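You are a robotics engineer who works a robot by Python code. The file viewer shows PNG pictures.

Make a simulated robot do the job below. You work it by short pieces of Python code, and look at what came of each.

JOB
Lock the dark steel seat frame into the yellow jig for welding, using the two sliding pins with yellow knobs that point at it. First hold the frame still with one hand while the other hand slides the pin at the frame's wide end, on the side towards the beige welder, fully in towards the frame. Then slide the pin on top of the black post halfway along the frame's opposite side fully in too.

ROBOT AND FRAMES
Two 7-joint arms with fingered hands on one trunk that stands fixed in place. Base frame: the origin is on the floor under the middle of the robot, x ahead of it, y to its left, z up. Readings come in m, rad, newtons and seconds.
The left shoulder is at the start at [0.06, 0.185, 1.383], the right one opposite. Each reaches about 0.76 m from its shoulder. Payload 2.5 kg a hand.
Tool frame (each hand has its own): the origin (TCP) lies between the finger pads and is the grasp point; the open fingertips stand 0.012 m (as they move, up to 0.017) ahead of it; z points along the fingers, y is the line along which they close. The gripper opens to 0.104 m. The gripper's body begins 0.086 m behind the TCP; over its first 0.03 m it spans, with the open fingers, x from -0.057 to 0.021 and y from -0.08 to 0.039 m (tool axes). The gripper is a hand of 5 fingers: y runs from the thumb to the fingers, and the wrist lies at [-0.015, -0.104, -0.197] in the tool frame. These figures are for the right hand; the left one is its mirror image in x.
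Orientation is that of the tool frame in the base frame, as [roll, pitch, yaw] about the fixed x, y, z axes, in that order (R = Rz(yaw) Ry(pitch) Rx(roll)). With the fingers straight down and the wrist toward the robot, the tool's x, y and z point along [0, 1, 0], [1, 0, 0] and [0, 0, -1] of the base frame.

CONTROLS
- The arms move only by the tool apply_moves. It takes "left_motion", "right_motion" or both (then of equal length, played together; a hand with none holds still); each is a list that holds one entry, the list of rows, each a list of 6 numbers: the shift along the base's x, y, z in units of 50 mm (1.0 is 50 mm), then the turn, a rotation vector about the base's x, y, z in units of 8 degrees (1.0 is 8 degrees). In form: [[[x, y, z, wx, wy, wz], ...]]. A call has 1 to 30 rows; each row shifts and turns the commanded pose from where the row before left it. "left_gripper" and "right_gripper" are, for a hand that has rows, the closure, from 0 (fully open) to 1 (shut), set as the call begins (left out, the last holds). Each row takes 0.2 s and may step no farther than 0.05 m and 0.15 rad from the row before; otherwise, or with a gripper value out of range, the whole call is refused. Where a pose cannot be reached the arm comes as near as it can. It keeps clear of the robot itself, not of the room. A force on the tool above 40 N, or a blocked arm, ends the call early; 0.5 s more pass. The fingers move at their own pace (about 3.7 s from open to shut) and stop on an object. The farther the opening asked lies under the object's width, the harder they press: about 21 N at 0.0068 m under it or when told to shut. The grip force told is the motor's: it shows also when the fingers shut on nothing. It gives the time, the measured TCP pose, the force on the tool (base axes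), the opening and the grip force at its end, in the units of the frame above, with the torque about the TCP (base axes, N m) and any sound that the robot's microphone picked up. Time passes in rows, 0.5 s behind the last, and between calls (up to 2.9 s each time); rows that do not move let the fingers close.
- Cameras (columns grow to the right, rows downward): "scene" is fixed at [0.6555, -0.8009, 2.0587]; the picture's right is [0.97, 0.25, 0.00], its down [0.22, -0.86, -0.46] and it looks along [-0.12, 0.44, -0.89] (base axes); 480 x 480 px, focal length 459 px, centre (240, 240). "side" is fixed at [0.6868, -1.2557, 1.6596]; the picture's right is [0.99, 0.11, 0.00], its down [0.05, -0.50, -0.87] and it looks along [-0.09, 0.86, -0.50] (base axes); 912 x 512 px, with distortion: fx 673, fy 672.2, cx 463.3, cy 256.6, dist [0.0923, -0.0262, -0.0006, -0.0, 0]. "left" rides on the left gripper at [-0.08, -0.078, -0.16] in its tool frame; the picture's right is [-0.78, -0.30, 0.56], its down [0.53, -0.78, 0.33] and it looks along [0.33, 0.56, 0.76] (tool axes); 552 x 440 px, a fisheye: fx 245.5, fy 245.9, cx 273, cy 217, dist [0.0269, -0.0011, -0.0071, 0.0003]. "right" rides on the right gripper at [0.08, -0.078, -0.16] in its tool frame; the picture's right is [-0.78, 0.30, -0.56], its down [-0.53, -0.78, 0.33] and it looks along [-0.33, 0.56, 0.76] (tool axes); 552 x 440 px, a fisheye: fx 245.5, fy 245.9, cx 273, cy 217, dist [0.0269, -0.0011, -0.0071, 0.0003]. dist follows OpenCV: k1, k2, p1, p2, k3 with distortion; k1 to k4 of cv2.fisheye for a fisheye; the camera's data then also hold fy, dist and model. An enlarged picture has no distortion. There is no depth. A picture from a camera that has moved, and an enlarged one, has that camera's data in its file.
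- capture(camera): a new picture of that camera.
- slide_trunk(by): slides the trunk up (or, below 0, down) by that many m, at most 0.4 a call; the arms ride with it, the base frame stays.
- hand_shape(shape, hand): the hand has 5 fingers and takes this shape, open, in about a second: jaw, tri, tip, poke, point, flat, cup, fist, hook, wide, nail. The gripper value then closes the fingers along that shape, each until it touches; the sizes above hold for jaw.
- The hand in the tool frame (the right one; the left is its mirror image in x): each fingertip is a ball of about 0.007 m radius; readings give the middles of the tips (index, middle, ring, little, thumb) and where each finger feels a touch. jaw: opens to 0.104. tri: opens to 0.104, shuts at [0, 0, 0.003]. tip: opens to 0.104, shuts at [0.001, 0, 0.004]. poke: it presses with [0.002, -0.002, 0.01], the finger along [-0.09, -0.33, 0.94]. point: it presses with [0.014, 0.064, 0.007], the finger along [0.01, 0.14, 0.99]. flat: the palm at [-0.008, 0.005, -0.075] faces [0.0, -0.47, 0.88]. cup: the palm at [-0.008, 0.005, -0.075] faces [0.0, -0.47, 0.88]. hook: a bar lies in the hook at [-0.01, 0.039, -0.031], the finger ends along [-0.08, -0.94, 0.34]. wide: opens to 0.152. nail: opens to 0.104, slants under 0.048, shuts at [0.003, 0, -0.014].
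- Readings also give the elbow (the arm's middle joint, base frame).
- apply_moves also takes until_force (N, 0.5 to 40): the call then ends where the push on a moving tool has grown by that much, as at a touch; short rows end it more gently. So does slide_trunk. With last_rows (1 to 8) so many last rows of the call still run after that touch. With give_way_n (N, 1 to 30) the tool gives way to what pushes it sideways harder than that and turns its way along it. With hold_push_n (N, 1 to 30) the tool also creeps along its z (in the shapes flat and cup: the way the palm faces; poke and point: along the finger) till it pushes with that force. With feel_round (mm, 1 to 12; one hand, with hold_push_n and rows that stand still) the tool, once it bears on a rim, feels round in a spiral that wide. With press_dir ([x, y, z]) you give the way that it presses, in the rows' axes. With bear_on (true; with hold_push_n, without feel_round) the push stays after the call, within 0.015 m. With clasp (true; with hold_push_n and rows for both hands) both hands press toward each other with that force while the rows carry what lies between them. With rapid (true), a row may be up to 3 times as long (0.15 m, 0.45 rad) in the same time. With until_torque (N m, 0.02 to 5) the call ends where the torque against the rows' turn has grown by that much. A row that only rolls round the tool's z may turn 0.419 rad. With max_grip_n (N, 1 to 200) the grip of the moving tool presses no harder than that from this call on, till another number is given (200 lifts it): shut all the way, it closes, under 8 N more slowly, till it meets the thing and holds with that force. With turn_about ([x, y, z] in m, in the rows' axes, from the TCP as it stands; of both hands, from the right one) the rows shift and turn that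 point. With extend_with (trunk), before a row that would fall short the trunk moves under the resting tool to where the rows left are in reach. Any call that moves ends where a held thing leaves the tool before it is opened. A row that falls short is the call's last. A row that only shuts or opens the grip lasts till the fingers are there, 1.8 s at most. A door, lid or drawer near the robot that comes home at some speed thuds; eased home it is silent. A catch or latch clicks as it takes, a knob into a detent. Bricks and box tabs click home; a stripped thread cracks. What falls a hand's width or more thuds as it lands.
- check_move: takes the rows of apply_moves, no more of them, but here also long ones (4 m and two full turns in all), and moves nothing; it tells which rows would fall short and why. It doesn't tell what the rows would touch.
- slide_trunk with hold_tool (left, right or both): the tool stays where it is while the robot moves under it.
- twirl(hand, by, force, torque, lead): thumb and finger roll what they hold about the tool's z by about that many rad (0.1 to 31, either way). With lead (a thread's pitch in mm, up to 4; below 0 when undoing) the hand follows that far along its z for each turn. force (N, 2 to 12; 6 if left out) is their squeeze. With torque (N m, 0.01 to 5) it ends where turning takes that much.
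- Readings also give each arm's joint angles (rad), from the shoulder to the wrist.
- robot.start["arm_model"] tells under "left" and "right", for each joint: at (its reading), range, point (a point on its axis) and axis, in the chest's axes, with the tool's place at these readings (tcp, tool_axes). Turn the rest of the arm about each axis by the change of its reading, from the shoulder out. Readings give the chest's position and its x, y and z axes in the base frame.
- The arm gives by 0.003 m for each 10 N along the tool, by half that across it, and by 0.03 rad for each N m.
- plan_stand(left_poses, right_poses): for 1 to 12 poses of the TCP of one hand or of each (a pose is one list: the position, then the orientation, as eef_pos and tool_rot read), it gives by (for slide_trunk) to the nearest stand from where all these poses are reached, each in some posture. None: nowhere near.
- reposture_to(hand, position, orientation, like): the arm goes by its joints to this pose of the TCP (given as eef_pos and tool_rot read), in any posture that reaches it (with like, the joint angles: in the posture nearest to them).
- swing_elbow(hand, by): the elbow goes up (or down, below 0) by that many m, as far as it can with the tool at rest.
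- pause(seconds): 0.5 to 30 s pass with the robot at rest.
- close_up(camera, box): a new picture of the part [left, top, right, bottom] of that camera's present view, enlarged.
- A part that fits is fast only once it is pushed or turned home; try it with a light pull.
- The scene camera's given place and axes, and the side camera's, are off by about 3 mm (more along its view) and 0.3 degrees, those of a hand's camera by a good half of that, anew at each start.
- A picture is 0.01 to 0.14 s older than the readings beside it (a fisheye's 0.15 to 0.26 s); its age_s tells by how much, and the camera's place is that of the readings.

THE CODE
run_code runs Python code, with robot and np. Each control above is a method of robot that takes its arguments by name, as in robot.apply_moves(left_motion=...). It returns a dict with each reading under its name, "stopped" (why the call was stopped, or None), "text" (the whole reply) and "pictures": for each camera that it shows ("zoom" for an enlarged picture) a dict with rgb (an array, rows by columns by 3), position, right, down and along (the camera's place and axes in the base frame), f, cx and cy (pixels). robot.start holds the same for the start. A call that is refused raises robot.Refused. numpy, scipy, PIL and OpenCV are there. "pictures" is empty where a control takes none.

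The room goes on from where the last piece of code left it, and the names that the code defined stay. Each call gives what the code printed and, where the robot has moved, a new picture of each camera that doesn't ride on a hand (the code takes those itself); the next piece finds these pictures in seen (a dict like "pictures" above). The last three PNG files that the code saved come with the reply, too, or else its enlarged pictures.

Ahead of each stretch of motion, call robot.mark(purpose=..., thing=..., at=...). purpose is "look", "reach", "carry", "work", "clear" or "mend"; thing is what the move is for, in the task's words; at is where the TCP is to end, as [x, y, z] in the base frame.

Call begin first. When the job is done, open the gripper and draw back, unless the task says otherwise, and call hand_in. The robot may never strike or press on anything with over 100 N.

Request:
begin()

```text
The code runs in /workdir/runs/start0.
time: 0.0
left_eef_pos: [0.5327, -0.0165, 1.3223]
left_tool_rot: [3.141, 0.001, 1.57]
left_wrist_force: [-0.3, 1.1, 0.9]
left_moment: [0.0, -0.01, -0.02]
left_grip_width: 0.1036
left_finger_force: 0.0
left_shape: jaw
left_fingertips: [[-0.0063, 0.0581, 0.0024], [0.0112, 0.059, 0.0038], [0.0286, 0.0598, 0.0003], [0.0429, 0.0567, -0.0193], [0.0002, -0.0587, 0.0016]]
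left_joint angles: [1.452, 0.056, -0.855, 1.388, 0.644, -1.887, 0.878]
left_elbow: [0.3303, 0.1858, 1.3629]
right_eef_pos: [0.2939, -0.3505, 1.234]
right_tool_rot: [3.141, 0.001, 1.571]
right_wrist_force: [-0.6, 0.0, 0.2]
right_moment: [-0.02, 0.0, 0.01]
right_grip_width: 0.1038
right_finger_force: 0.1
right_shape: jaw
right_fingertips: [[0.0066, 0.058, 0.0025], [-0.0109, 0.0588, 0.0032], [-0.0285, 0.0597, 0.0001], [-0.0428, 0.0568, -0.0195], [-0.0002, -0.0587, 0.0017]]
right_joint angles: [-0.279, 0.897, 1.011, 2.405, 1.286, -1.834, 0.236]
right_elbow: [0.0268, -0.4068, 1.2333]
trunk travel left (down, up): [-0.778, 0.162]
chest position: [0.0003, 0.0002, 1.3825]
chest axes: [[1.0, 0.0, 0.0], [0.0, 1.0, 0.0], [0.0, 0.0, 1.0]]
at 0 s; pictures: scene, side
```

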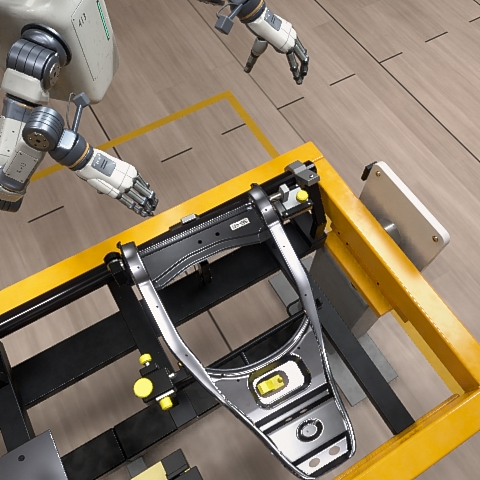

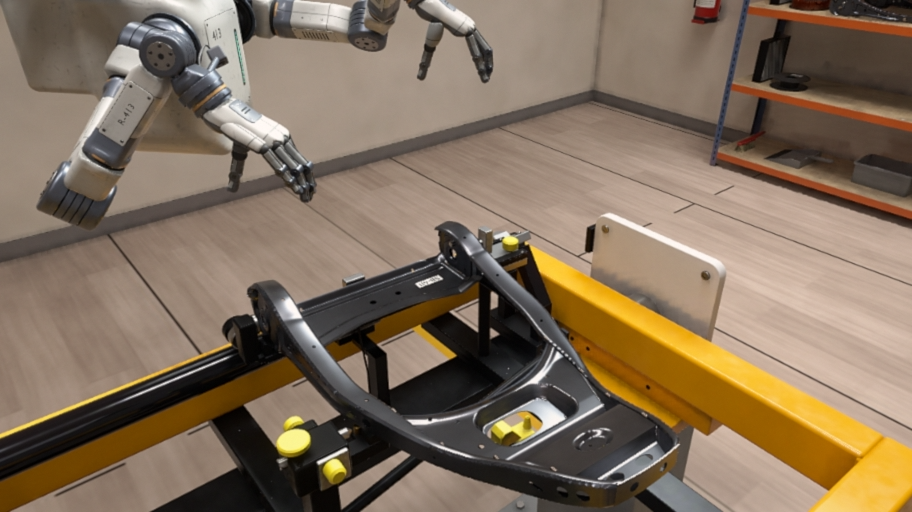

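```python
from PIL import Image
print(robot.start.keys())
print(robot.start['arm_model'])
for c,p in robot.start['pictures'].items():
    print(c,{k:v for k,v in p.items() if k!='rgb'})
Z={}
def zoom(cam,box,name):
    r=robot.close_up(camera=cam,box=box)
    p=r['pictures']['zoom']; Z[name]=p
    Image.fromarray(p['rgb']).save(name+'.png')
    print(name,p['rgb'].shape,{k:v for k,v in p.items() if k!='rgb'})
    return p
zoom('scene',[245,145,335,235],'a1')
zoom('side',[430,195,560,305],'a2')
zoom('side',[260,390,390,510],'b2')
```

```text
dict_keys(['stopped', 'text', 'time', 'left_eef_pos', 'left_tool_rot', 'left_wrist_force', 'left_moment', 'left_grip_width', 'left_finger_force', 'left_shape', 'left_fingertips', 'left_joint angles', 'left_elbow', 'right_eef_pos', 'right_tool_rot', 'right_wrist_force', 'right_moment', 'right_grip_width', 'right_finger_force', 'right_shape', 'right_fingertips', 'right_joint angles', 'right_elbow', 'trunk travel left (down, up)', 'chest position', 'chest axes', 'pictures', 'arm_model'])
{'left': {'at': [1.45194, 0.05568, -0.85591, 1.38754, 0.6435, -1.88653, 0.87773], 'range': [[-1.15192, 2.96706], [-0.40143, 2.56563], [-2.56563, 2.56563], [0.03491, 2.51327], [-2.86234, 2.86234], [-2.00713, 2.00713], [-3.00197, 3.00197]], 'point': [[0.06, 0.1262, 0.0], [0.06, 0.185, 0.0], [0.1403, 0.1895, -0.0096], [0.3301, 0.1849, -0.019], [0.3739, 0.128, 0.0273], [0.4266, -0.0013, 0.1358], [0.4597, -0.0013, 0.0919]], 'axis': [[0.0, -1.0, 0.0], [0.1185, 0.0, 0.993], [-0.9914, -0.0557, 0.1183], [-0.0532, -0.6545, -0.7542], [-0.2982, 0.7312, -0.6135], [-0.6144, -0.6389, -0.4629], [-0.6017, 0.0, 0.7987]], 'slides': [False, False, False, False, False, False, False], 'tcp': [0.5311, -0.0163, -0.0615], 'tool_axes': [[0.0, 1.0, 0.0], [1.0, 0.0, -0.0001], [-0.0001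, 0.0, -1.0]]}, 'right': {'at': [-0.2796, 0.8978, 1.01002, 2.40524, 1.28578, -1.83364, 0.2351], 'range': [[-1.15192, 2.96706], [-0.40143, 2.56563], [-2.56563, 2.56563], [0.03491, 2.51327], [-2.86234, 2.86234], [-2.00713, 2.00713], [-3.00197, 3.00197]], 'point': [[0.06, -0.1262, 0.0], [0.06, -0.185, 0.0], [0.046, -0.2484, -0.0485], [0.0274, -0.4067, -0.152], [0.0848, -0.4063, -0.0885], [0.1897, -0.3665, 0.0482], [0.2228, -0.3665, 0.0042]], 'axis': [[0.0, -1.0, 0.0], [-0.9611, 0.0, 0.276], [-0.172, -0.782, -0.5991], [-0.6991, -0.3315, 0.6335], [0.5935, 0.2249, 0.7727], [0.1861, -0.9725, 0.1402], [0.6018, 0.0, -0.7986]], 'slides': [False, False, False, False, False, False, False], 'tcp': [0.2942, -0.3515, -0.1491], 'tool_axes': [[0.0, 1.0, 0.0], [1.0, 0.0, 0.0], [0.0, 0.0, -1.0]]}}
scene {'position': array([ 0.6555, -0.8009,  2.0587]), 'right': array([0.9681, 0.2506, 0.    ]), 'down': array([ 0.2226, -0.8599, -0.4594]), 'along': array([-0.1151,  0.4447, -0.8882]), 'f': 458.6, 'cx': 240.0, 'cy': 240.0, 'age_s': 0.04}
right {'position': array([ 0.216 , -0.2717,  1.3945]), 'right': array([ 0.2973, -0.7758,  0.5565]), 'down': array([-0.7769, -0.5353, -0.3314]), 'along': array([ 0.555 , -0.3339, -0.7619]), 'f': 245.5, 'cx': 273.0, 'cy': 217.0, 'fy': 245.9, 'dist': array([ 0.0269, -0.0011, -0.0071,  0.0003]), 'model': 'fisheye', 'age_s': 0.182}
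left {'position': array([ 0.4533, -0.0966,  1.4813]), 'right': array([-0.2952, -0.7752, -0.5584]), 'down': array([-0.7764,  0.5353, -0.3326]), 'along': array([ 0.5569,  0.3354, -0.7599]), 'f': 245.5, 'cx': 273.0, 'cy': 217.0, 'fy': 245.9, 'dist': array([ 0.0269, -0.0011, -0.0071,  0.0003]), 'model': 'fisheye', 'age_s': 0.166}
side {'position': array([ 0.6868, -1.2557,  1.6596]), 'right': array([0.9942, 0.1073, 0.    ]), 'down': array([ 0.0536, -0.4965, -0.8664]), 'along': array([-0.0929,  0.8614, -0.4994]), 'f': 673.0, 'cx': 463.3, 'cy': 256.6, 'fy': 672.2, 'dist': array([ 0.0923, -0.0262, -0.0006, -0.    ,  0.    ]), 'model': 'radial', 'age_s': 0.04}
a1 (480, 480, 3) {'position': array([ 0.6555, -0.8009,  2.0587]), 'right': array([0.9681, 0.2506, 0.    ]), 'down': array([ 0.2226, -0.8599, -0.4594]), 'along': array([-0.1151,  0.4447, -0.8882]), 'f': 2445.6, 'cx': -26.7, 'cy': 506.7, 'age_s': 0.04}
a2 (514, 912, 3) {'position': array([ 0.6868, -1.2557,  1.6596]), 'right': array([0.9942, 0.1073, 0.    ]), 'down': array([ 0.0536, -0.4965, -0.8664]), 'along': array([-0.0929,  0.8614, -0.4994]), 'f': 3142.9, 'cx': 308.3, 'cy': 287.6, 'age_s': 0.04}
b2 (514, 912, 3) {'position': array([ 0.6868, -1.2557,  1.6596]), 'right': array([0.9942, 0.1073, 0.    ]), 'down': array([ 0.0536, -0.4965, -0.8664]), 'along': array([-0.0929,  0.8614, -0.4994]), 'f': 2921.0, 'cx': 1049.3, 'cy': -573.7, 'age_s': 0.04}
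at 0 s; pictures: a1.png, a2.png, b2.png
```

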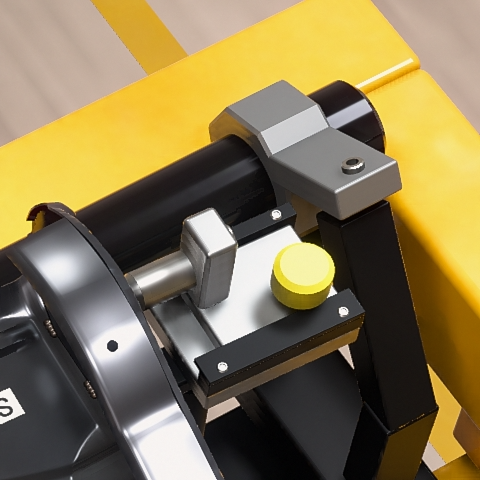

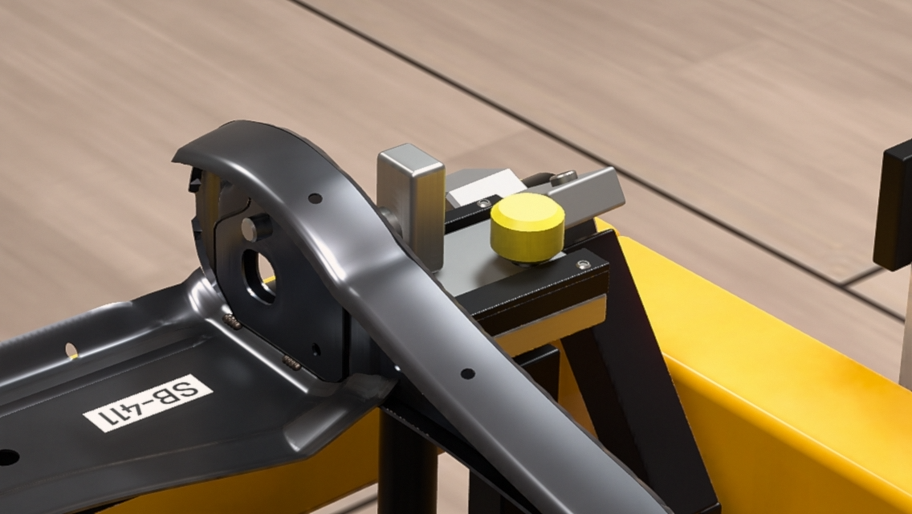

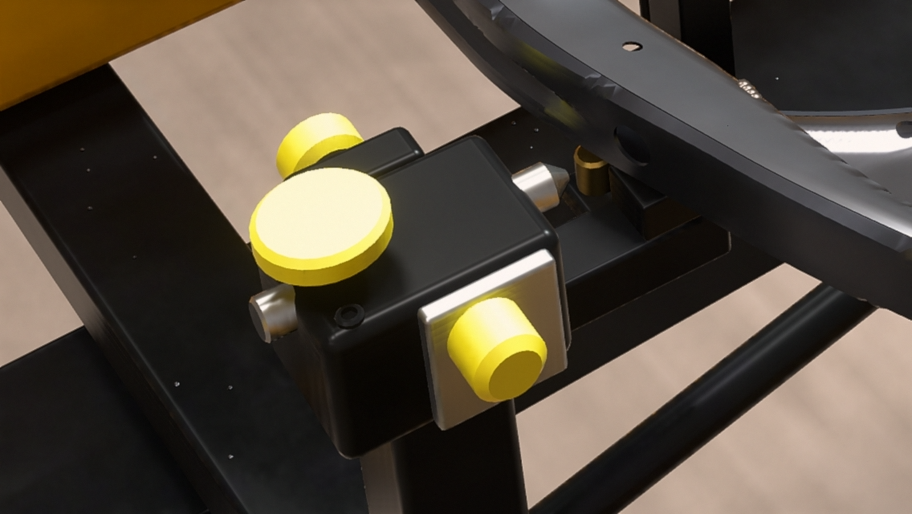

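```python
zoom('scene',[115,335,205,425],'b1')
for h in ['left','right']:
    p=robot.capture(camera=h)['pictures'][h]; Z[h+'0']=p
    Image.fromarray(p['rgb']).save(h+'0.png')
```

```text
b1 (480, 480, 3) {'position': array([ 0.6555, -0.8009,  2.0587]), 'right': array([0.9681, 0.2506, 0.    ]), 'down': array([ 0.2226, -0.8599, -0.4594]), 'along': array([-0.1151,  0.4447, -0.8882]), 'f': 2445.6, 'cx': 666.7, 'cy': -506.7, 'age_s': 0.04}
at 0 s; pictures: b1.png, left0.png, right0.png
```

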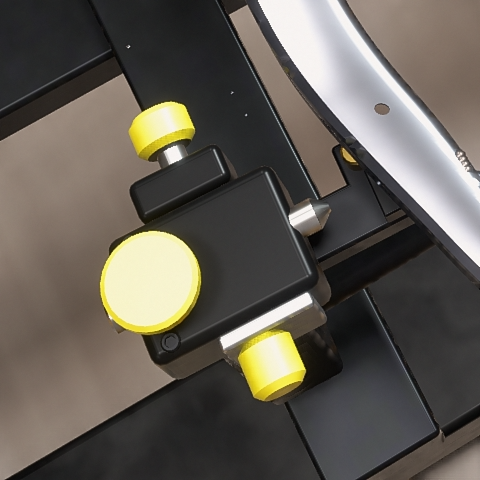

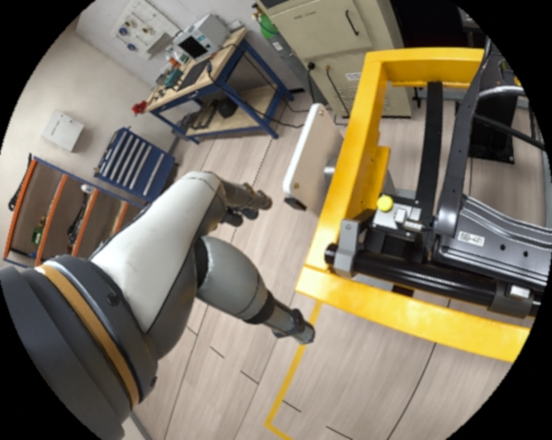

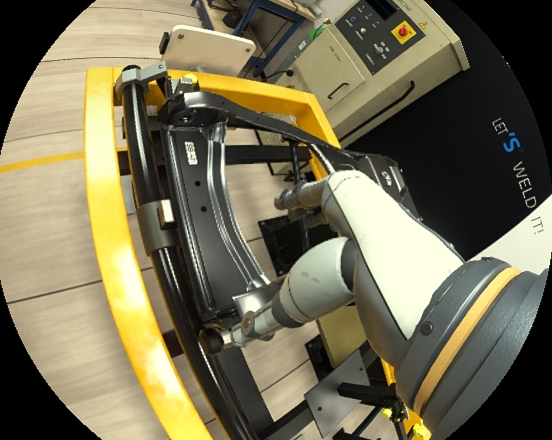

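```python
import cv2
from scipy.spatial.transform import Rotation as Rot
np.set_printoptions(precision=4,suppress=True)
Z['scene0']=robot.start['pictures']['scene'];Z['side0']=robot.start['pictures']['side']
def ray(p,uv):
    if isinstance(p,str): p=Z[p]
    K=np.array([[p['f'],0,p['cx']],[0,p.get('fy',p['f']),p['cy']],[0,0,1]])
    pt=np.array([[uv]],float)
    if p.get('model')=='fisheye': n=cv2.fisheye.undistortPoints(pt,K,np.array(p['dist']))[0,0]
    elif 'dist' in p: n=cv2.undistortPoints(pt,K,np.array(p['dist']))[0,0]
    else: n=np.array([(uv[0]-K[0,2])/K[0,0],(uv[1]-K[1,2])/K[1,1]])
    d=n[0]*np.array(p['right'])+n[1]*np.array(p['down'])+np.array(p['along'])
    return np.array(p['position']),d/np.linalg.norm(d)
def proj(p,X):
    if isinstance(p,str): p=Z[p]
    X=np.array(X,float)-p['position']
    c=np.array([X@p['right'],X@p['down'],X@p['along']])
    K=np.array([[p['f'],0,p['cx']],[0,p.get('fy',p['f']),p['cy']],[0,0,1]])
    if p.get('model')=='fisheye': return cv2.fisheye.projectPoints(c.reshape(1,1,3),np.zeros(3),np.zeros(3),K,np.array(p['dist']))[0].ravel()
    return cv2.projectPoints(c.reshape(1,1,3),np.zeros(3),np.zeros(3),K,np.array(p.get('dist',np.zeros(5))))[0].ravel()
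def tri(*obs):
    A=np.zeros((3,3));b=np.zeros(3);rs=[]
    for p,uv in obs:
        o,d=ray(p,uv);M=np.eye(3)-np.outer(d,d);A+=M;b+=M@o;rs.append((o,M))
    X=np.linalg.solve(A,b)
    return X,np.array([np.linalg.norm(M@(X-o)) for o,M in rs])
def onz(p,uv,z):
    o,d=ray(p,uv);return o+d*(z-o[2])/d[2]
print('knobA top',tri(('a1',(304,267)),('a2',(527,208))))
print('screw near outer',tri(('a1',(343,311)),('a2',(583,265))))
print('screw far outer',tri(('a1',(276,214)),('a2',(484,204))))
print('block top',tri(('a1',(209,229)),('a2',(411,158))))
print('hole',tri(('a1',(113,346)),('a2',(315,198))))
print('knobB top',tri(('b1',(150,279)),('b2',(320,217))))
print('B screw',tri(('b1',(170,341)),('b2',(349,315))))
print('B tip',tri(('b1',(329,210)),('b2',(568,176))))
print('B frame top hole',tri(('b1',(382,109)),('b2',(632,46))))
print('B side knob',tri(('b1',(283,389)),('b2',(514,375))))
zoom('left',[340,170,450,280],'a3')
zoom('right',[140,45,240,135],'a4')
zoom('side',[210,220,520,420],'c2')
```

```text
knobA top (array([ 0.6515, -0.1256,  1.0473]), array([0.0032, 0.0032]))
screw near outer (array([ 0.6752, -0.1316,  1.0254]), array([0.0034, 0.0034]))
screw far outer (array([ 0.6318, -0.0829,  1.0251]), array([0.0034, 0.0034]))
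block top (array([ 0.6036, -0.1312,  1.0706]), array([0.0037, 0.0037]))
hole (array([ 0.5753, -0.2253,  1.1011]), array([0.0029, 0.0029]))
knobB top (array([ 0.4202, -0.6897,  1.0663]), array([0.0024, 0.0024]))
B screw (array([ 0.4321, -0.7081,  1.0491]), array([0.0027, 0.0027]))
B tip (array([ 0.4761, -0.6434,  1.0425]), array([0.0029, 0.0029]))
B frame top hole (array([ 0.4867, -0.6018,  1.0564]), array([0.0027, 0.0027]))
B side knob (array([ 0.4786, -0.713 ,  1.0367]), array([0.0025, 0.0025]))
a3 (552, 552, 3) {'position': array([ 0.4533, -0.0966,  1.4813]), 'right': array([-0.2952, -0.7752, -0.5584]), 'down': array([-0.7764,  0.5353, -0.3326]), 'along': array([ 0.5569,  0.3354, -0.7599]), 'f': 909.5, 'cx': -254.4, 'cy': 238.2, 'age_s': 0.166}
a4 (552, 552, 3) {'position': array([ 0.216 , -0.2717,  1.3945]), 'right': array([ 0.2973, -0.7758,  0.5565]), 'down': array([-0.7769, -0.5353, -0.3314]), 'along': array([ 0.555 , -0.3339, -0.7619]), 'f': 935.2, 'cx': 680.9, 'cy': 876.5, 'age_s': 0.182}
c2 (514, 912, 3) {'position': array([ 0.6868, -1.2557,  1.6596]), 'right': array([0.9942, 0.1073, 0.    ]), 'down': array([ 0.0536, -0.4965, -0.8664]), 'along': array([-0.0929,  0.8614, -0.4994]), 'f': 1734.6, 'cx': 705.2, 'cy': 94.3, 'age_s': 0.04}
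at 0 s; pictures: a3.png, a4.png, c2.png
```

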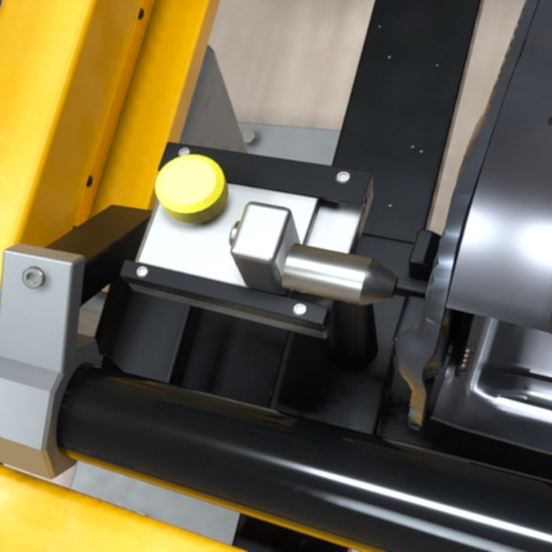

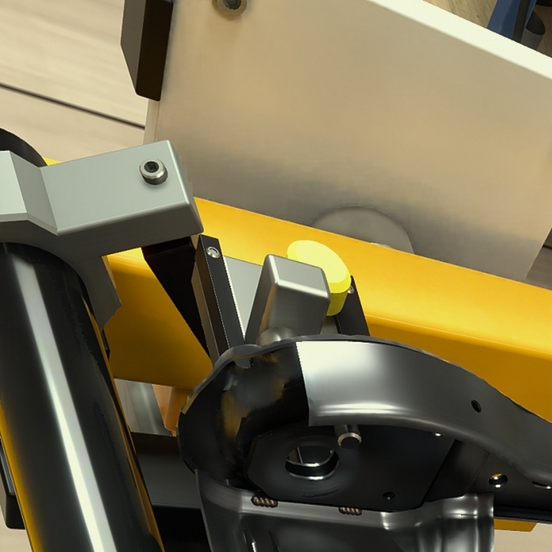

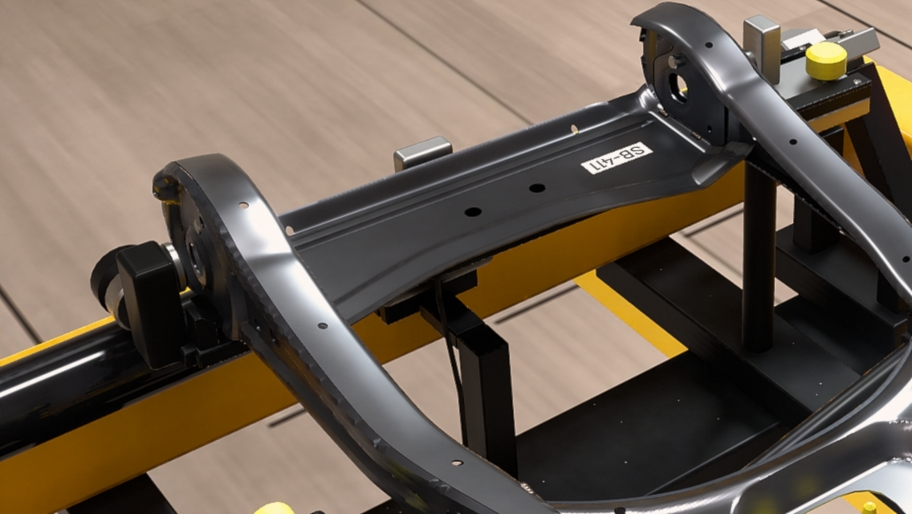

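```python
zoom('scene',[100,170,300,370],'c1')
zoom('left',[420,160,552,320],'c3')
zoom('right',[150,120,310,370],'c4')
```

```text
c1 (480, 480, 3) {'position': array([ 0.6555, -0.8009,  2.0587]), 'right': array([0.9681, 0.2506, 0.    ]), 'down': array([ 0.2226, -0.8599, -0.4594]), 'along': array([-0.1151,  0.4447, -0.8882]), 'f': 1100.5, 'cx': 336.0, 'cy': 168.0, 'age_s': 0.04}
c3 (552, 552, 3) {'position': array([ 0.4533, -0.0966,  1.4813]), 'right': array([-0.2952, -0.7752, -0.5584]), 'down': array([-0.7764,  0.5353, -0.3326]), 'along': array([ 0.5569,  0.3354, -0.7599]), 'f': 128.7, 'cx': 275.8, 'cy': 275.8, 'age_s': 0.166}
c4 (552, 552, 3) {'position': array([ 0.216 , -0.2717,  1.3945]), 'right': array([ 0.2973, -0.7758,  0.5565]), 'down': array([-0.7769, -0.5353, -0.3314]), 'along': array([ 0.555 , -0.3339, -0.7619]), 'f': 447.3, 'cx': 378.1, 'cy': 202.1, 'age_s': 0.182}
at 0 s; pictures: c1.png, c3.png, c4.png
```

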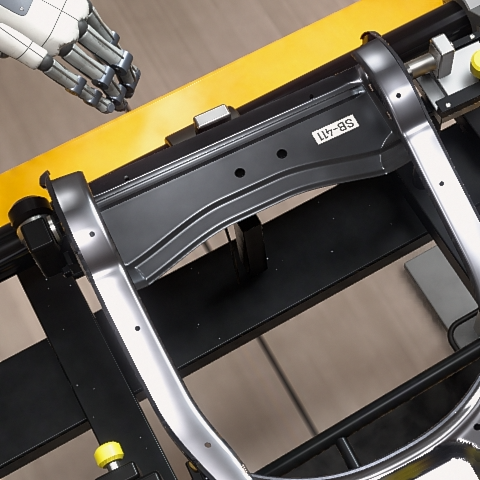

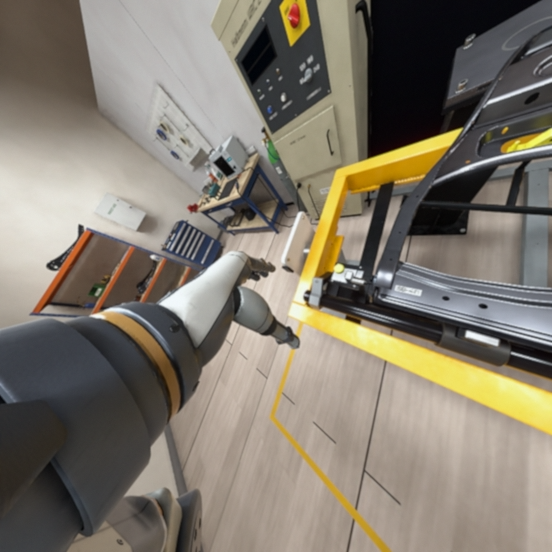

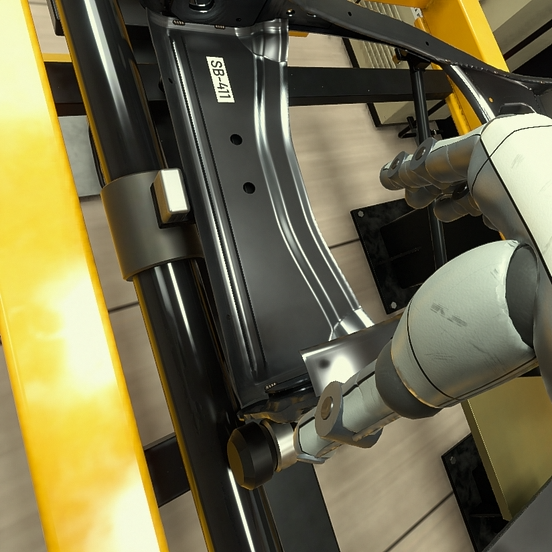

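```python
from scipy.optimize import least_squares
camof={'a1':'scene','b1':'scene','c1':'scene','scene0':'scene','a2':'side','b2':'side','c2':'side','side0':'side','a3':'left','c3':'left','left0':'left','a4':'right','c4':'right','right0':'right'}
OBS={
'h1':[('c1',(282,153)),('c2',(537,188)),('c4',(236,139))],
'h2':[('c1',(240,172)),('c2',(473,212)),('c4',(249,188))],
'knobA':[('a1',(304,267)),('a2',(527,208)),('a3',(188,182)),('a4',(317,262))],
's_no':[('a1',(343,311)),('a2',(583,265)),('a3',(184,152))],
's_fo':[('a1',(276,214)),('a2',(484,204)),('a3',(142,271)),('a4',(213,252))],
's_ni':[('a1',(222,367)),('a3',(343,177))],
'block':[('a1',(209,229)),('a2',(411,158)),('a3',(260,232)),('a4',(296,275))],
'brk':[('a1',(353,164)),('a2',(564,176)),('a3',(33,277)),('a4',(153,169))],
'fh1':[('a1',(113,346)),('a2',(315,198)),('a4',(476,406))],
'fh2':[('c1',(441,183)),('a2',(468,373))],
'gh1':[('c1',(92,234)),('c2',(244,205)),('c4',(324,364))],
'gh2':[('c1',(137,328)),('c2',(323,326))],
'gh3':[('b1',(382,109)),('b2',(632,46))],
'knobB':[('b1',(150,279)),('b2',(320,217))],
'Bscrew':[('b1',(170,341)),('b2',(349,315))],
'Btip':[('b1',(329,210)),('b2',(568,176))],
'Bside':[('b1',(283,389)),('b2',(514,375))],
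}
for k,o in OBS.items(): print(k,tri(*o))
cams=['scene','side','left','right']
def corr(p,x):
    q=dict(p);R=Rot.from_rotvec(x[3:]).as_matrix()
    q['position']=np.array(p['position'])+x[:3]
    for a in ['right','down','along']: q[a]=R@np.array(p[a])
    return q
def ba(OBS):
    names=list(OBS)
    X0=np.concatenate([np.zeros(24)]+[tri(*OBS[n])[0] for n in names])
    def res(x):
        r=[]
        for i,c in enumerate(cams):
            s=1 if i<2 else .55
            r+=list(x[6*i:6*i+3]/(.003*s))+list(x[6*i+3:6*i+6]/(np.radians(.3)*s))
        for j,n in enumerate(names):
            for pn,uv in OBS[n]:
                i=cams.index(camof[pn])
                r+=list((proj(corr(Z[pn],x[6*i:6*i+6]),x[24+3*j:27+3*j])-uv)/1.2)
        return np.array(r)
    s=least_squares(res,X0,loss='soft_l1',x_scale=.003)
    return s,{n:s.x[24+3*j:27+3*j] for j,n in enumerate(names)}
s,P=ba(OBS)
print(s.x[:24].reshape(4,6));print(np.round(s.fun[24:],1))
for n in P: print(n,P[n])
C={n:corr(Z[n],s.x[6*cams.index(camof[n]):][:6]) for n in camof}
```

```text
h1 (array([ 0.4618, -0.2753,  1.0109]), array([0.0034, 0.0034, 0.0016]))
h2 (array([ 0.4245, -0.3091,  1.011 ]), array([0.0035, 0.0037, 0.002 ]))
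knobA (array([ 0.651 , -0.1268,  1.0477]), array([0.0028, 0.0037, 0.0019, 0.0017]))
s_no (array([ 0.675, -0.136,  1.029]), array([0.0036, 0.0037, 0.001 ]))
s_fo (array([ 0.6316, -0.0874,  1.028 ]), array([0.0037, 0.0038, 0.0017, 0.0012]))
s_ni (array([ 0.6212, -0.1822,  1.0326]), array([0.0008, 0.0008]))
block (array([ 0.6034, -0.1353,  1.0732]), array([0.0038, 0.0042, 0.0018, 0.0014]))
brk (array([ 0.6636, -0.0392,  1.0172]), array([0.0035, 0.0041, 0.0021, 0.0014]))
fh1 (array([ 0.5754, -0.2277,  1.1026]), array([0.003 , 0.0031, 0.0012]))
fh2 (array([ 0.6373, -0.2966,  1.0717]), array([0.0035, 0.0035]))
gh1 (array([ 0.3086, -0.4237,  1.0691]), array([0.0121, 0.014 , 0.0109]))
gh2 (array([ 0.3916, -0.5164,  1.0701]), array([0.003, 0.003]))
gh3 (array([ 0.4867, -0.6018,  1.0564]), array([0.0027, 0.0027]))
knobB (array([ 0.4202, -0.6897,  1.0663]), array([0.0024, 0.0024]))
Bscrew (array([ 0.4321, -0.7081,  1.0491]), array([0.0027, 0.0027]))
Btip (array([ 0.4761, -0.6434,  1.0425]), array([0.0029, 0.0029]))
Bside (array([ 0.4786, -0.713 ,  1.0367]), array([0.0025, 0.0025]))
[[ 0.      0.      0.0002 -0.0014 -0.0012  0.0003]
 [-0.0009 -0.0005  0.0006  0.0006  0.0022  0.0032]
 [-0.001   0.0004 -0.      0.0008  0.0011 -0.0003]
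 [ 0.0014 -0.0003 -0.0002  0.0001 -0.0006 -0.0004]]
[ -0.2   0.8   0.6  -0.7  -0.4   0.8  -0.2   1.    0.5  -0.6  -0.4   0.5
  -0.3  -2.2   0.    0.4  -0.5   0.    1.    0.4  -0.    0.    0.1  -0.1
   0.1   0.1   0.1   0.4   0.4  -0.4   0.5   0.   -0.5  -0.    0.5  -0.1
   0.3   0.2   0.5   0.7  -0.6   0.    0.    0.1  -0.1  -0.5  -0.3  -0.1
  -0.3   0.4  -0.5  -0.3   0.2  -0.1  -0.6   0.    0.7  -0.2  -0.1   0.2
   0.6   0.1  -0.2  -0.    0.2 -22.4  -2.    0.9   0.4 -12.9   0.1   0.
  -0.   -0.   -0.1  -0.    0.1   0.   -0.5  -0.    0.3   0.    0.2   0.
  -0.1  -0.    0.7   0.1  -0.4  -0.   -0.1  -0.    0.1   0. ]
h1 [ 0.4603 -0.2773  1.013 ]
h2 [ 0.4233 -0.3109  1.0129]
knobA [ 0.6488 -0.1276  1.0495]
s_no [ 0.6727 -0.1362  1.0293]
s_fo [ 0.6295 -0.0886  1.0297]
s_ni [ 0.6217 -0.1819  1.0285]
block [ 0.6015 -0.1363  1.0745]
brk [ 0.6613 -0.0406  1.0192]
fh1 [ 0.5734 -0.2295  1.1046]
fh2 [ 0.6356 -0.2999  1.075 ]
gh1 [ 0.3075 -0.4132  1.0763]
gh2 [ 0.3908 -0.5193  1.0732]
gh3 [ 0.4856 -0.6042  1.0593]
knobB [ 0.4194 -0.692   1.0692]
Bscrew [ 0.4314 -0.7103  1.0521]
Btip [ 0.4752 -0.6457  1.0455]
Bside [ 0.4778 -0.7151  1.0397]
at 0 s; pictures: none, as the robot has not moved
```

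```python
OBS['gh1']=OBS['gh1'][:2]
s,P=ba(OBS)
CX={c:s.x[6*i:6*i+6] for i,c in enumerate(cams)}
C={n:corr(Z[n],CX[camof[n]]) for n in camof}
th=np.radians(41.9);U=np.array([np.cos(th),np.sin(th),0]);V=np.array([np.sin(th),-np.cos(th),0]);ZZ=np.array([0,0,1.])
O=(P['h1']+P['h2'])/2;O[2]=0
def J(X): X=np.array(X)-O;return np.array([X@U,X@V,X[2]])
def W(u,v,z): return O+u*U+v*V+z*ZZ
for n in P: print(n,P[n],J(P[n]))
def zc(cam,box,name):
    r=robot.close_up(camera=cam,box=box)
    p=r['pictures']['zoom']; Z[name]=p;camof[name]=cam
    C[name]=corr(p,CX[cam]) if cam in('scene','side') else p
    Image.fromarray(p['rgb']).save(name+'.png')
zc('side',[265,410,375,500],'b3')
zc('scene',[60,300,260,480],'b4')
zc('right',[340,370,440,440],'b5')
```

```text
h1 [ 0.4615 -0.2777  1.0112] [ 0.0251 -0.0001  1.0112]
h2 [ 0.4244 -0.3114  1.0111] [-0.0251  0.0001  1.0111]
knobA [ 0.6501 -0.1277  1.0478] [0.2656 0.0142 1.0478]
s_no [ 0.6741 -0.1363  1.0277] [0.2777 0.0366 1.0277]
s_fo [ 0.6308 -0.0886  1.0279] [ 0.2774 -0.0278  1.0279]
s_ni [ 0.623  -0.1822  1.0267] [0.209  0.0367 1.0267]
block [ 0.6027 -0.1364  1.0728] [ 0.2245 -0.011   1.0728]
brk [ 0.6627 -0.0405  1.0173] [ 0.3332 -0.0423  1.0173]
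fh1 [ 0.5747 -0.23    1.1031] [0.1411 0.04   1.1031]
fh2 [ 0.6369 -0.3008  1.0739] [0.1402 0.1342 1.0739]
gh1 [ 0.3282 -0.4522  1.1029] [-0.1907  0.0408  1.1029]
gh2 [ 0.3929 -0.5212  1.0735] [-0.1886  0.1354  1.0735]
gh3 [ 0.4876 -0.606   1.06  ] [-0.1748  0.2617  1.06  ]
knobB [ 0.4218 -0.6939  1.0704] [-0.2824  0.2832  1.0704]
Bscrew [ 0.4338 -0.7122  1.0535] [-0.2858  0.3048  1.0535]
Btip [ 0.4773 -0.6475  1.0464] [-0.2102  0.2857  1.0464]
Bside [ 0.48   -0.7169  1.0411] [-0.2545  0.3392  1.0411]
at 0 s; pictures: b3.png, b4.png, b5.png
```

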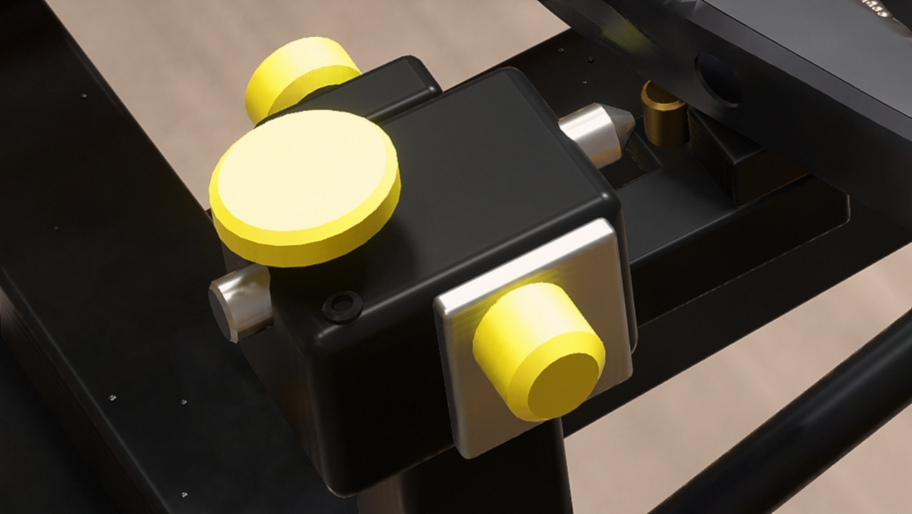

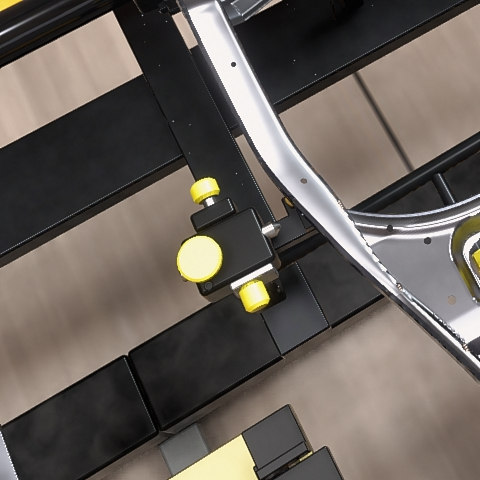

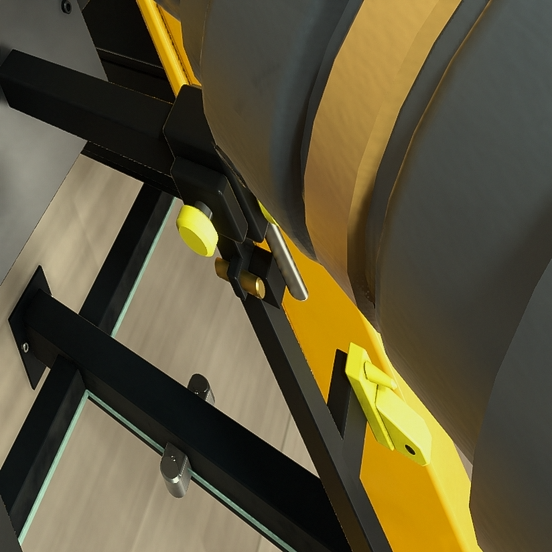

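```python
zc('scene',[115,255,215,355],'r1')
zc('side',[250,290,400,420],'r2')
zc('right',[170,80,290,170],'r3')
```

```text
at 0 s; pictures: r1.png, r2.png, r3.png
```

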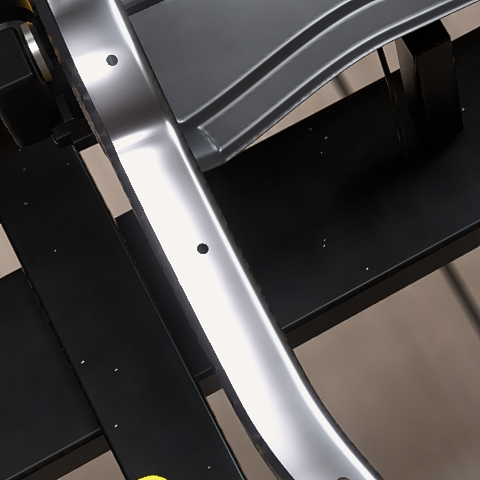

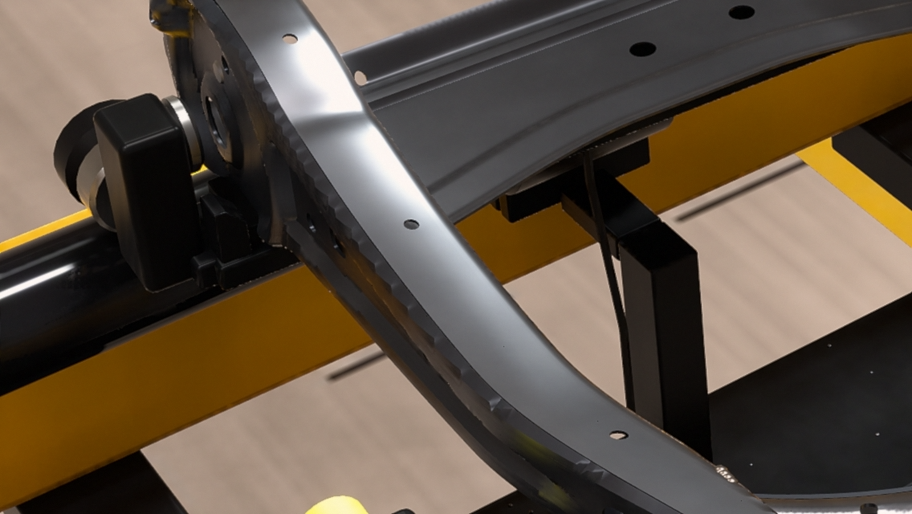

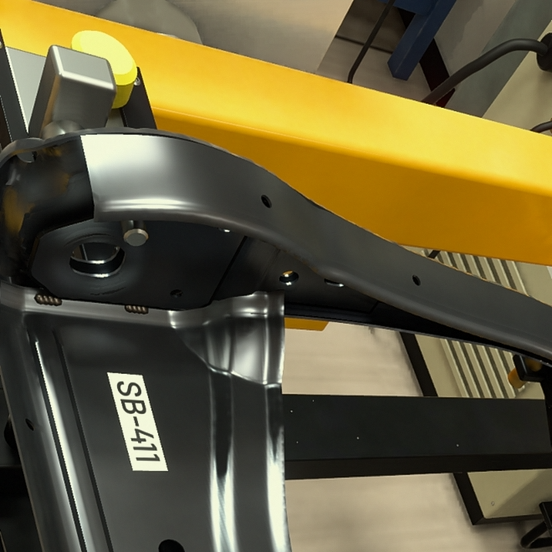

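```python
def onpl(p,uv,ax,val):
    o,d=ray(C[p],uv);oj=J(o);dj=np.array([d@U,d@V,d[2]]);return oj+dj*(val-oj[ax])/dj[ax]
print('rail')
for uv,z in [((203,248),1.0735),((174,264),1.0735),((164,268),1.065),((236,233),1.069),((211,338),1.069),((273,322),1.065),((134,185),1.078),((197,162),1.074)]:
    print(uv,onpl('r1',uv,2,z))
for uv in [(411,224),(376,240),(452,222)]: print('r2',uv,onpl('r2',uv,2,1.0735))
for uv in [(376,240),(366,250),(350,275),(335,305),(400,385)]: print('r2 u',uv,onpl('r2',uv,0,-0.206))
print('B')
for n,uv in dict(knobL=(209,192),knobR=(400,165),tail=(222,311),tip=(635,120),hole=(718,80),ktop=(304,170)).items(): print(n,onpl('b3',uv,1,0.2845))
for n,uv in dict(front_top=(325,240),front_bot=(325,260)).items(): print(n,onpl('b3',uv,1,0.2832+0.021))
for n,a,b in [('blk -u+v',(156,362),(320,340)),('blk +u+v',(314,277),(606,197)),('blk +u-v',(268,171),(510,70)),('small +u-v',(215,149),(410,59))]:
    X,e=tri((C['b1'],a),(C['b3'],b));print(n,J(X),e)
for uv in [(100,285),(201,275),(112,325)]: print(uv,onpl('b1',uv,2,1.067),onpl('b1',uv,2,1.046))
for uv in [(360,500),(425,490),(562,425)]: print('post',onpl('b3',uv,1,0.30))
print('A')
for n,uv,z in [('tip',(396,288),1.05),('cone',(367,281),1.05),('pinbase',(288,268),1.05),('platefront',(315,205),1.022),('basefront',(362,210),1.016),('railfront',(372,182),1.027),('railback',(166,150),1.027),('plateback',(142,245),1.022),('frame',(428,290),1.05)]:
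    print(n,onpl('a3',uv,2,z))
for uv in [(527,232),(527,262)]: 
    o,d=ray(C['a2'],uv);hd=np.linalg.norm((P['knobA']-o)[:2])-0.0155;print(o+d*hd/np.linalg.norm(d[:2]))
print(J(tri((C['a2'],(259,276)),(C['a4'],(311,461)))[0]))
print('beam',[J(tri((C['scene0'],a),(C['side0'],b))[0]) for a,b in [((480,388),(881,438))]])
```

```text
rail
(203, 248) [-0.1885  0.1354  1.0735]
(174, 264) [-0.2035  0.1364  1.0735]
(164, 268) [-0.2087  0.1328  1.065 ]
(236, 233) [-0.1718  0.1339  1.069 ]
(211, 338) [-0.202   0.1756  1.069 ]
(273, 322) [-0.1735  0.1803  1.065 ]
(134, 185) [-0.2054  0.0934  1.078 ]
(197, 162) [-0.1745  0.0945  1.074 ]
r2 (411, 224) [-0.1885  0.1349  1.0735]
r2 (376, 240) [-0.2025  0.1362  1.0735]
r2 (452, 222) [-0.1761  0.1424  1.0735]
r2 u (376, 240) [-0.206   0.1463  1.0815]
r2 u (366, 250) [-0.206   0.1344  1.0695]
r2 u (350, 275) [-0.206   0.113   1.0444]
r2 u (335, 305) [-0.206   0.0905  1.0155]
r2 u (400, 385) [-0.206   0.1488  1.0175]
B
knobL [-0.3023  0.2845  1.0784]
knobR [-0.2624  0.2845  1.0627]
tail [-0.3042  0.2845  1.0458]
tip [-0.2091  0.2845  1.045 ]
hole [-0.1885  0.2845  1.0453]
ktop [-0.2825  0.2845  1.073 ]
front_top [-0.2866  0.3042  1.0721]
front_bot [-0.2873  0.3042  1.0669]
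blk -u+v [-0.2933  0.3097  1.0527] [0.0006 0.0006]
blk +u+v [-0.2266  0.3076  1.0512] [0.0006 0.0006]
blk +u-v [-0.2265  0.2609  1.0511] [0.0005 0.0005]
small +u-v [-0.2422  0.2424  1.0488] [0.0003 0.0003]
(100, 285) [-0.3009  0.2757  1.067 ] [-0.3034  0.2705  1.046 ]
(201, 275) [-0.2644  0.2902  1.067 ] [-0.2662  0.2854  1.046 ]
(112, 325) [-0.3022  0.2918  1.067 ] [-0.3048  0.287   1.046 ]
post [-0.2873  0.3     0.9925]
post [-0.2732  0.3     0.9859]
post [-0.2407  0.3     0.9846]
A
tip [ 0.176  -0.0157  1.05  ]
cone [ 0.186  -0.0154  1.05  ]
pinbase [ 0.2145 -0.0171  1.05  ]
platefront [0.2171 0.0231 1.022 ]
basefront [0.1997 0.0267 1.016 ]
railfront [0.198  0.0364 1.027 ]
railback [0.2866 0.0366 1.027 ]
plateback [ 0.2837 -0.0133  1.022 ]
frame [ 0.1659 -0.0138  1.05  ]
[ 0.651  -0.1432  1.0454]
[ 0.6515 -0.1432  1.0315]
[ 0.1515 -0.0126  1.0419]
beam [array([0.4077, 0.6272, 0.9601])]
at 0 s; pictures: none, as the robot has not moved
```

```python
def Rt(head,tilt=0,lean=0):
    h=np.radians(head);y=np.array([np.cos(h),np.sin(h),0]);z=np.array([0,0,-1.]);x=np.cross(y,z)
    R=np.column_stack([x,y,z])
    return R@Rot.from_euler('x',-tilt,degrees=True).as_matrix()@Rot.from_euler('y',lean,degrees=True).as_matrix()
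def rpy(R): return list(Rot.from_matrix(R).as_euler('xyz'))
def Rm(r): return Rot.from_euler('xyz',r).as_matrix()
print(Rt(-26,30))
cur={h:(np.array(robot.start[h+'_eef_pos']),Rm(robot.start[h+'_tool_rot'])) for h in['left','right']}
def rows_from(p0,R0,ps,Rs):
    out=[]
    for p,R in zip(ps,Rs):
        out.append([float(a) for a in list((p-p0)/.05)+list(np.degrees(Rot.from_matrix(R@R0.T).as_rotvec())/8)]);p0,R0=p,R
    return out
def path(p0,R0,p1,R1,n,ctrl=()):
    rv=Rot.from_matrix(R1@R0.T).as_rotvec();ps=[];Rs=[]
    for i in range(1,n+1):
        t=i/n;s_=t*t*(3-2*t)
        pts=[np.array(p0)]+[np.array(c) for c in ctrl]+[np.array(p1)]
        while len(pts)>1: pts=[a*(1-s_)+b*s_ for a,b in zip(pts,pts[1:])]
        ps.append(pts[0]);Rs.append(Rot.from_rotvec(rv*s_).as_matrix()@R0)
    return rows_from(p0,R0,ps,Rs)
RL=Rt(-26,32);RR=Rt(41.9,0,-6);RB=Rt(-62,18)
print(RR[:,2]@V)
pL=W(0.306,0.0135,1.042);pR=W(-0.190,0.130,1.065);pB=W(-0.328,0.283,1.068)
for nm,p,R,sx in [('L',pL,RL,-1),('Lend',pL-.045*U,RL,-1),('R',pR,RR,1),('B',pB,RB,1),('Bend',pB+.05*U,RB,1)]:
    w=p+R@np.array([-0.015*sx,-0.104,-0.197]);print(nm,p,w,[np.linalg.norm(w-np.array([.06,-.185*sx,z])).round(3) for z in(1.383,1.3,1.263,1.22)],'cam',J(p+R@np.array([.08*sx,-.078,-.16])))
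print(robot.plan_stand(left_poses=[list(pL)+rpy(RL),list(pL-.045*U)+rpy(RL)],right_poses=[list(pR)+rpy(RR),list(pB)+rpy(RB),list(pB+.05*U)+rpy(RB)])['text'])
up=np.array([0,0,.16])
l=path(*cur['left'],pL+up,RL,14);r=path(*cur['right'],pR+up,RR,14)
l2=l+[[0,0,-.8,0,0,0]]+[list(-.9*U)+[0,0,0]];r2=r+[[0,0,-.8,0,0,0]]+[[0]*6]
print(robot.check_move(left_motion=[l2],right_motion=[r2])['text'])
```

```text
[[ 0.4384  0.7784  0.4494]
 [ 0.8988 -0.3796 -0.2192]
 [ 0.      0.5    -0.866 ]]
0.10452846326765346
L [ 0.6797 -0.1002  1.042 ] [ 0.5132 -0.0023  1.154 ] [np.float64(0.541), np.float64(0.512), np.float64(0.502), np.float64(0.495)] cam [ 0.1751 -0.0962  1.1364]
Lend [ 0.6462 -0.1303  1.042 ] [ 0.4797 -0.0323  1.154 ] [np.float64(0.525), np.float64(0.495), np.float64(0.485), np.float64(0.477)] cam [ 0.1301 -0.0962  1.1364]
R [ 0.3883 -0.5182  1.065 ] [ 0.3071 -0.5834  1.2625] [np.float64(0.484), np.float64(0.47), np.float64(0.469), np.float64(0.471)] cam [-0.268   0.0337  1.2158]
B [ 0.3878 -0.7242  1.068 ] [ 0.2995 -0.5902  1.2232] [np.float64(0.497), np.float64(0.477), np.float64(0.472), np.float64(0.471)] cam [-0.2206  0.1822  1.1961]
Bend [ 0.425  -0.6908  1.068 ] [ 0.3367 -0.5568  1.2232] [np.float64(0.49), np.float64(0.47), np.float64(0.465), np.float64(0.463)] cam [-0.1706  0.1822  1.1961]
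by: -0.2
every row is in reach
left fingertips at the last pose, as now bent (base frame): [[0.687, -0.157, 1.189], [0.696, -0.143, 1.189], [0.702, -0.127, 1.193], [0.698, -0.108, 1.208], [0.6, -0.108, 1.128]]
right fingertips at the last pose, as now bent (base frame): [[0.428, -0.476, 1.181], [0.44, -0.488, 1.182], [0.451, -0.5, 1.188], [0.458, -0.511, 1.208], [0.345, -0.558, 1.183]]
at 0 s; pictures: scene, side
```

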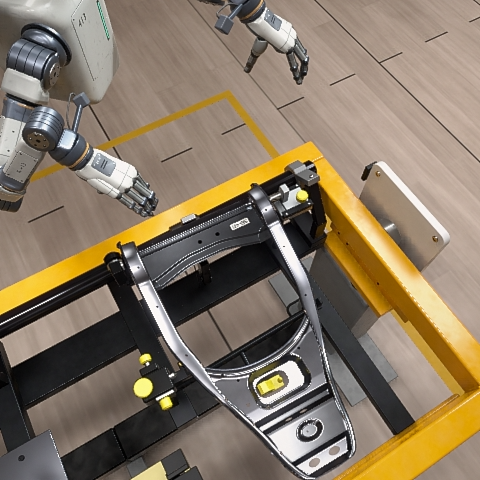

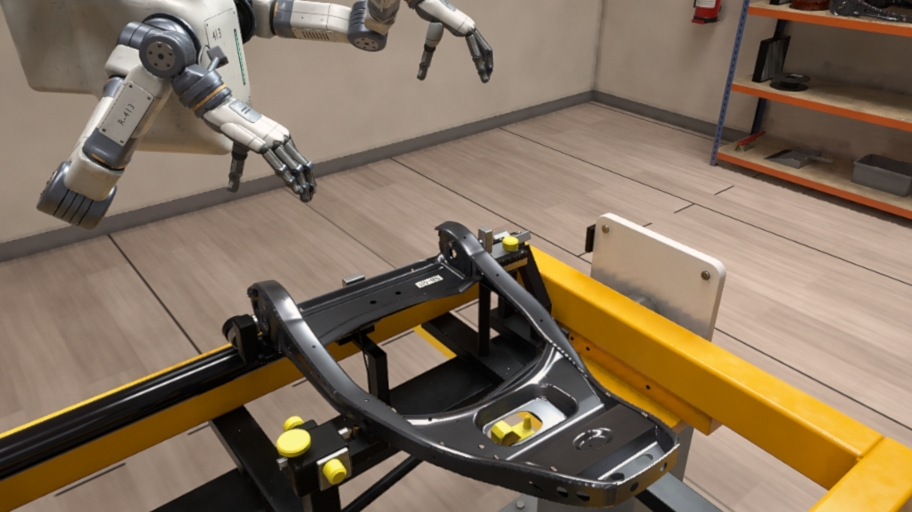

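```python
D=np.array([0,0,.14])
ps=[pR+D+[0,0,.035],pR+D,pR+D+[0,0,.05],pB+D+[0,0,.04],pB+D,pB+D+.055*U]
Rs=[RR,RR,RR,RB,RB,RB]
pl=[pL+D+[0,0,.035],pL+D,pL+D-.045*U,pL+D,pL+D+[0,0,.1],pL+D+[-.08,.08,.2]]
print(robot.check_move(left_motion=[rows_from(*cur['left'],pl,[RL]*6)],right_motion=[rows_from(*cur['right'],ps,Rs)])['text'])
for uv in [(130,229),(200,196),(60,264),(312,143)]: 
    q=onz(C['scene0'],uv,0.96);print(q,J(q))
print(J([0,0,0]))
print('plate',[J(tri((C['scene0'],a),(C['side0'],b))[0]) for a,b in [((378,173),(605,229)),((435,239),(706,275))]])
```

```text
every row is in reach
left fingertips at the last pose, as now bent (base frame): [[0.641, -0.048, 1.409], [0.65, -0.033, 1.409], [0.656, -0.017, 1.413], [0.651, 0.002, 1.427], [0.554, 0.001, 1.348]]
right fingertips at the last pose, as now bent (base frame): [[0.461, -0.735, 1.223], [0.446, -0.744, 1.222], [0.431, -0.751, 1.226], [0.414, -0.751, 1.243], [0.403, -0.64, 1.188]]
[ 0.2173 -0.2978  0.96  ] [-0.1701 -0.1482  0.96  ]
[ 0.371  -0.1474  0.96  ] [ 0.0447 -0.1575  0.96  ]
[ 0.0773 -0.4425  0.96  ] [-0.371 -0.134  0.96 ]
[0.6435 0.1203 0.96  ] [ 0.4263 -0.1748  0.96  ]
[-0.133 -0.515  0.   ]
plate [array([0.5142, 0.0259, 0.9993]), array([0.5228, 0.2679, 1.0034])]
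at 0 s; pictures: scene, side
```

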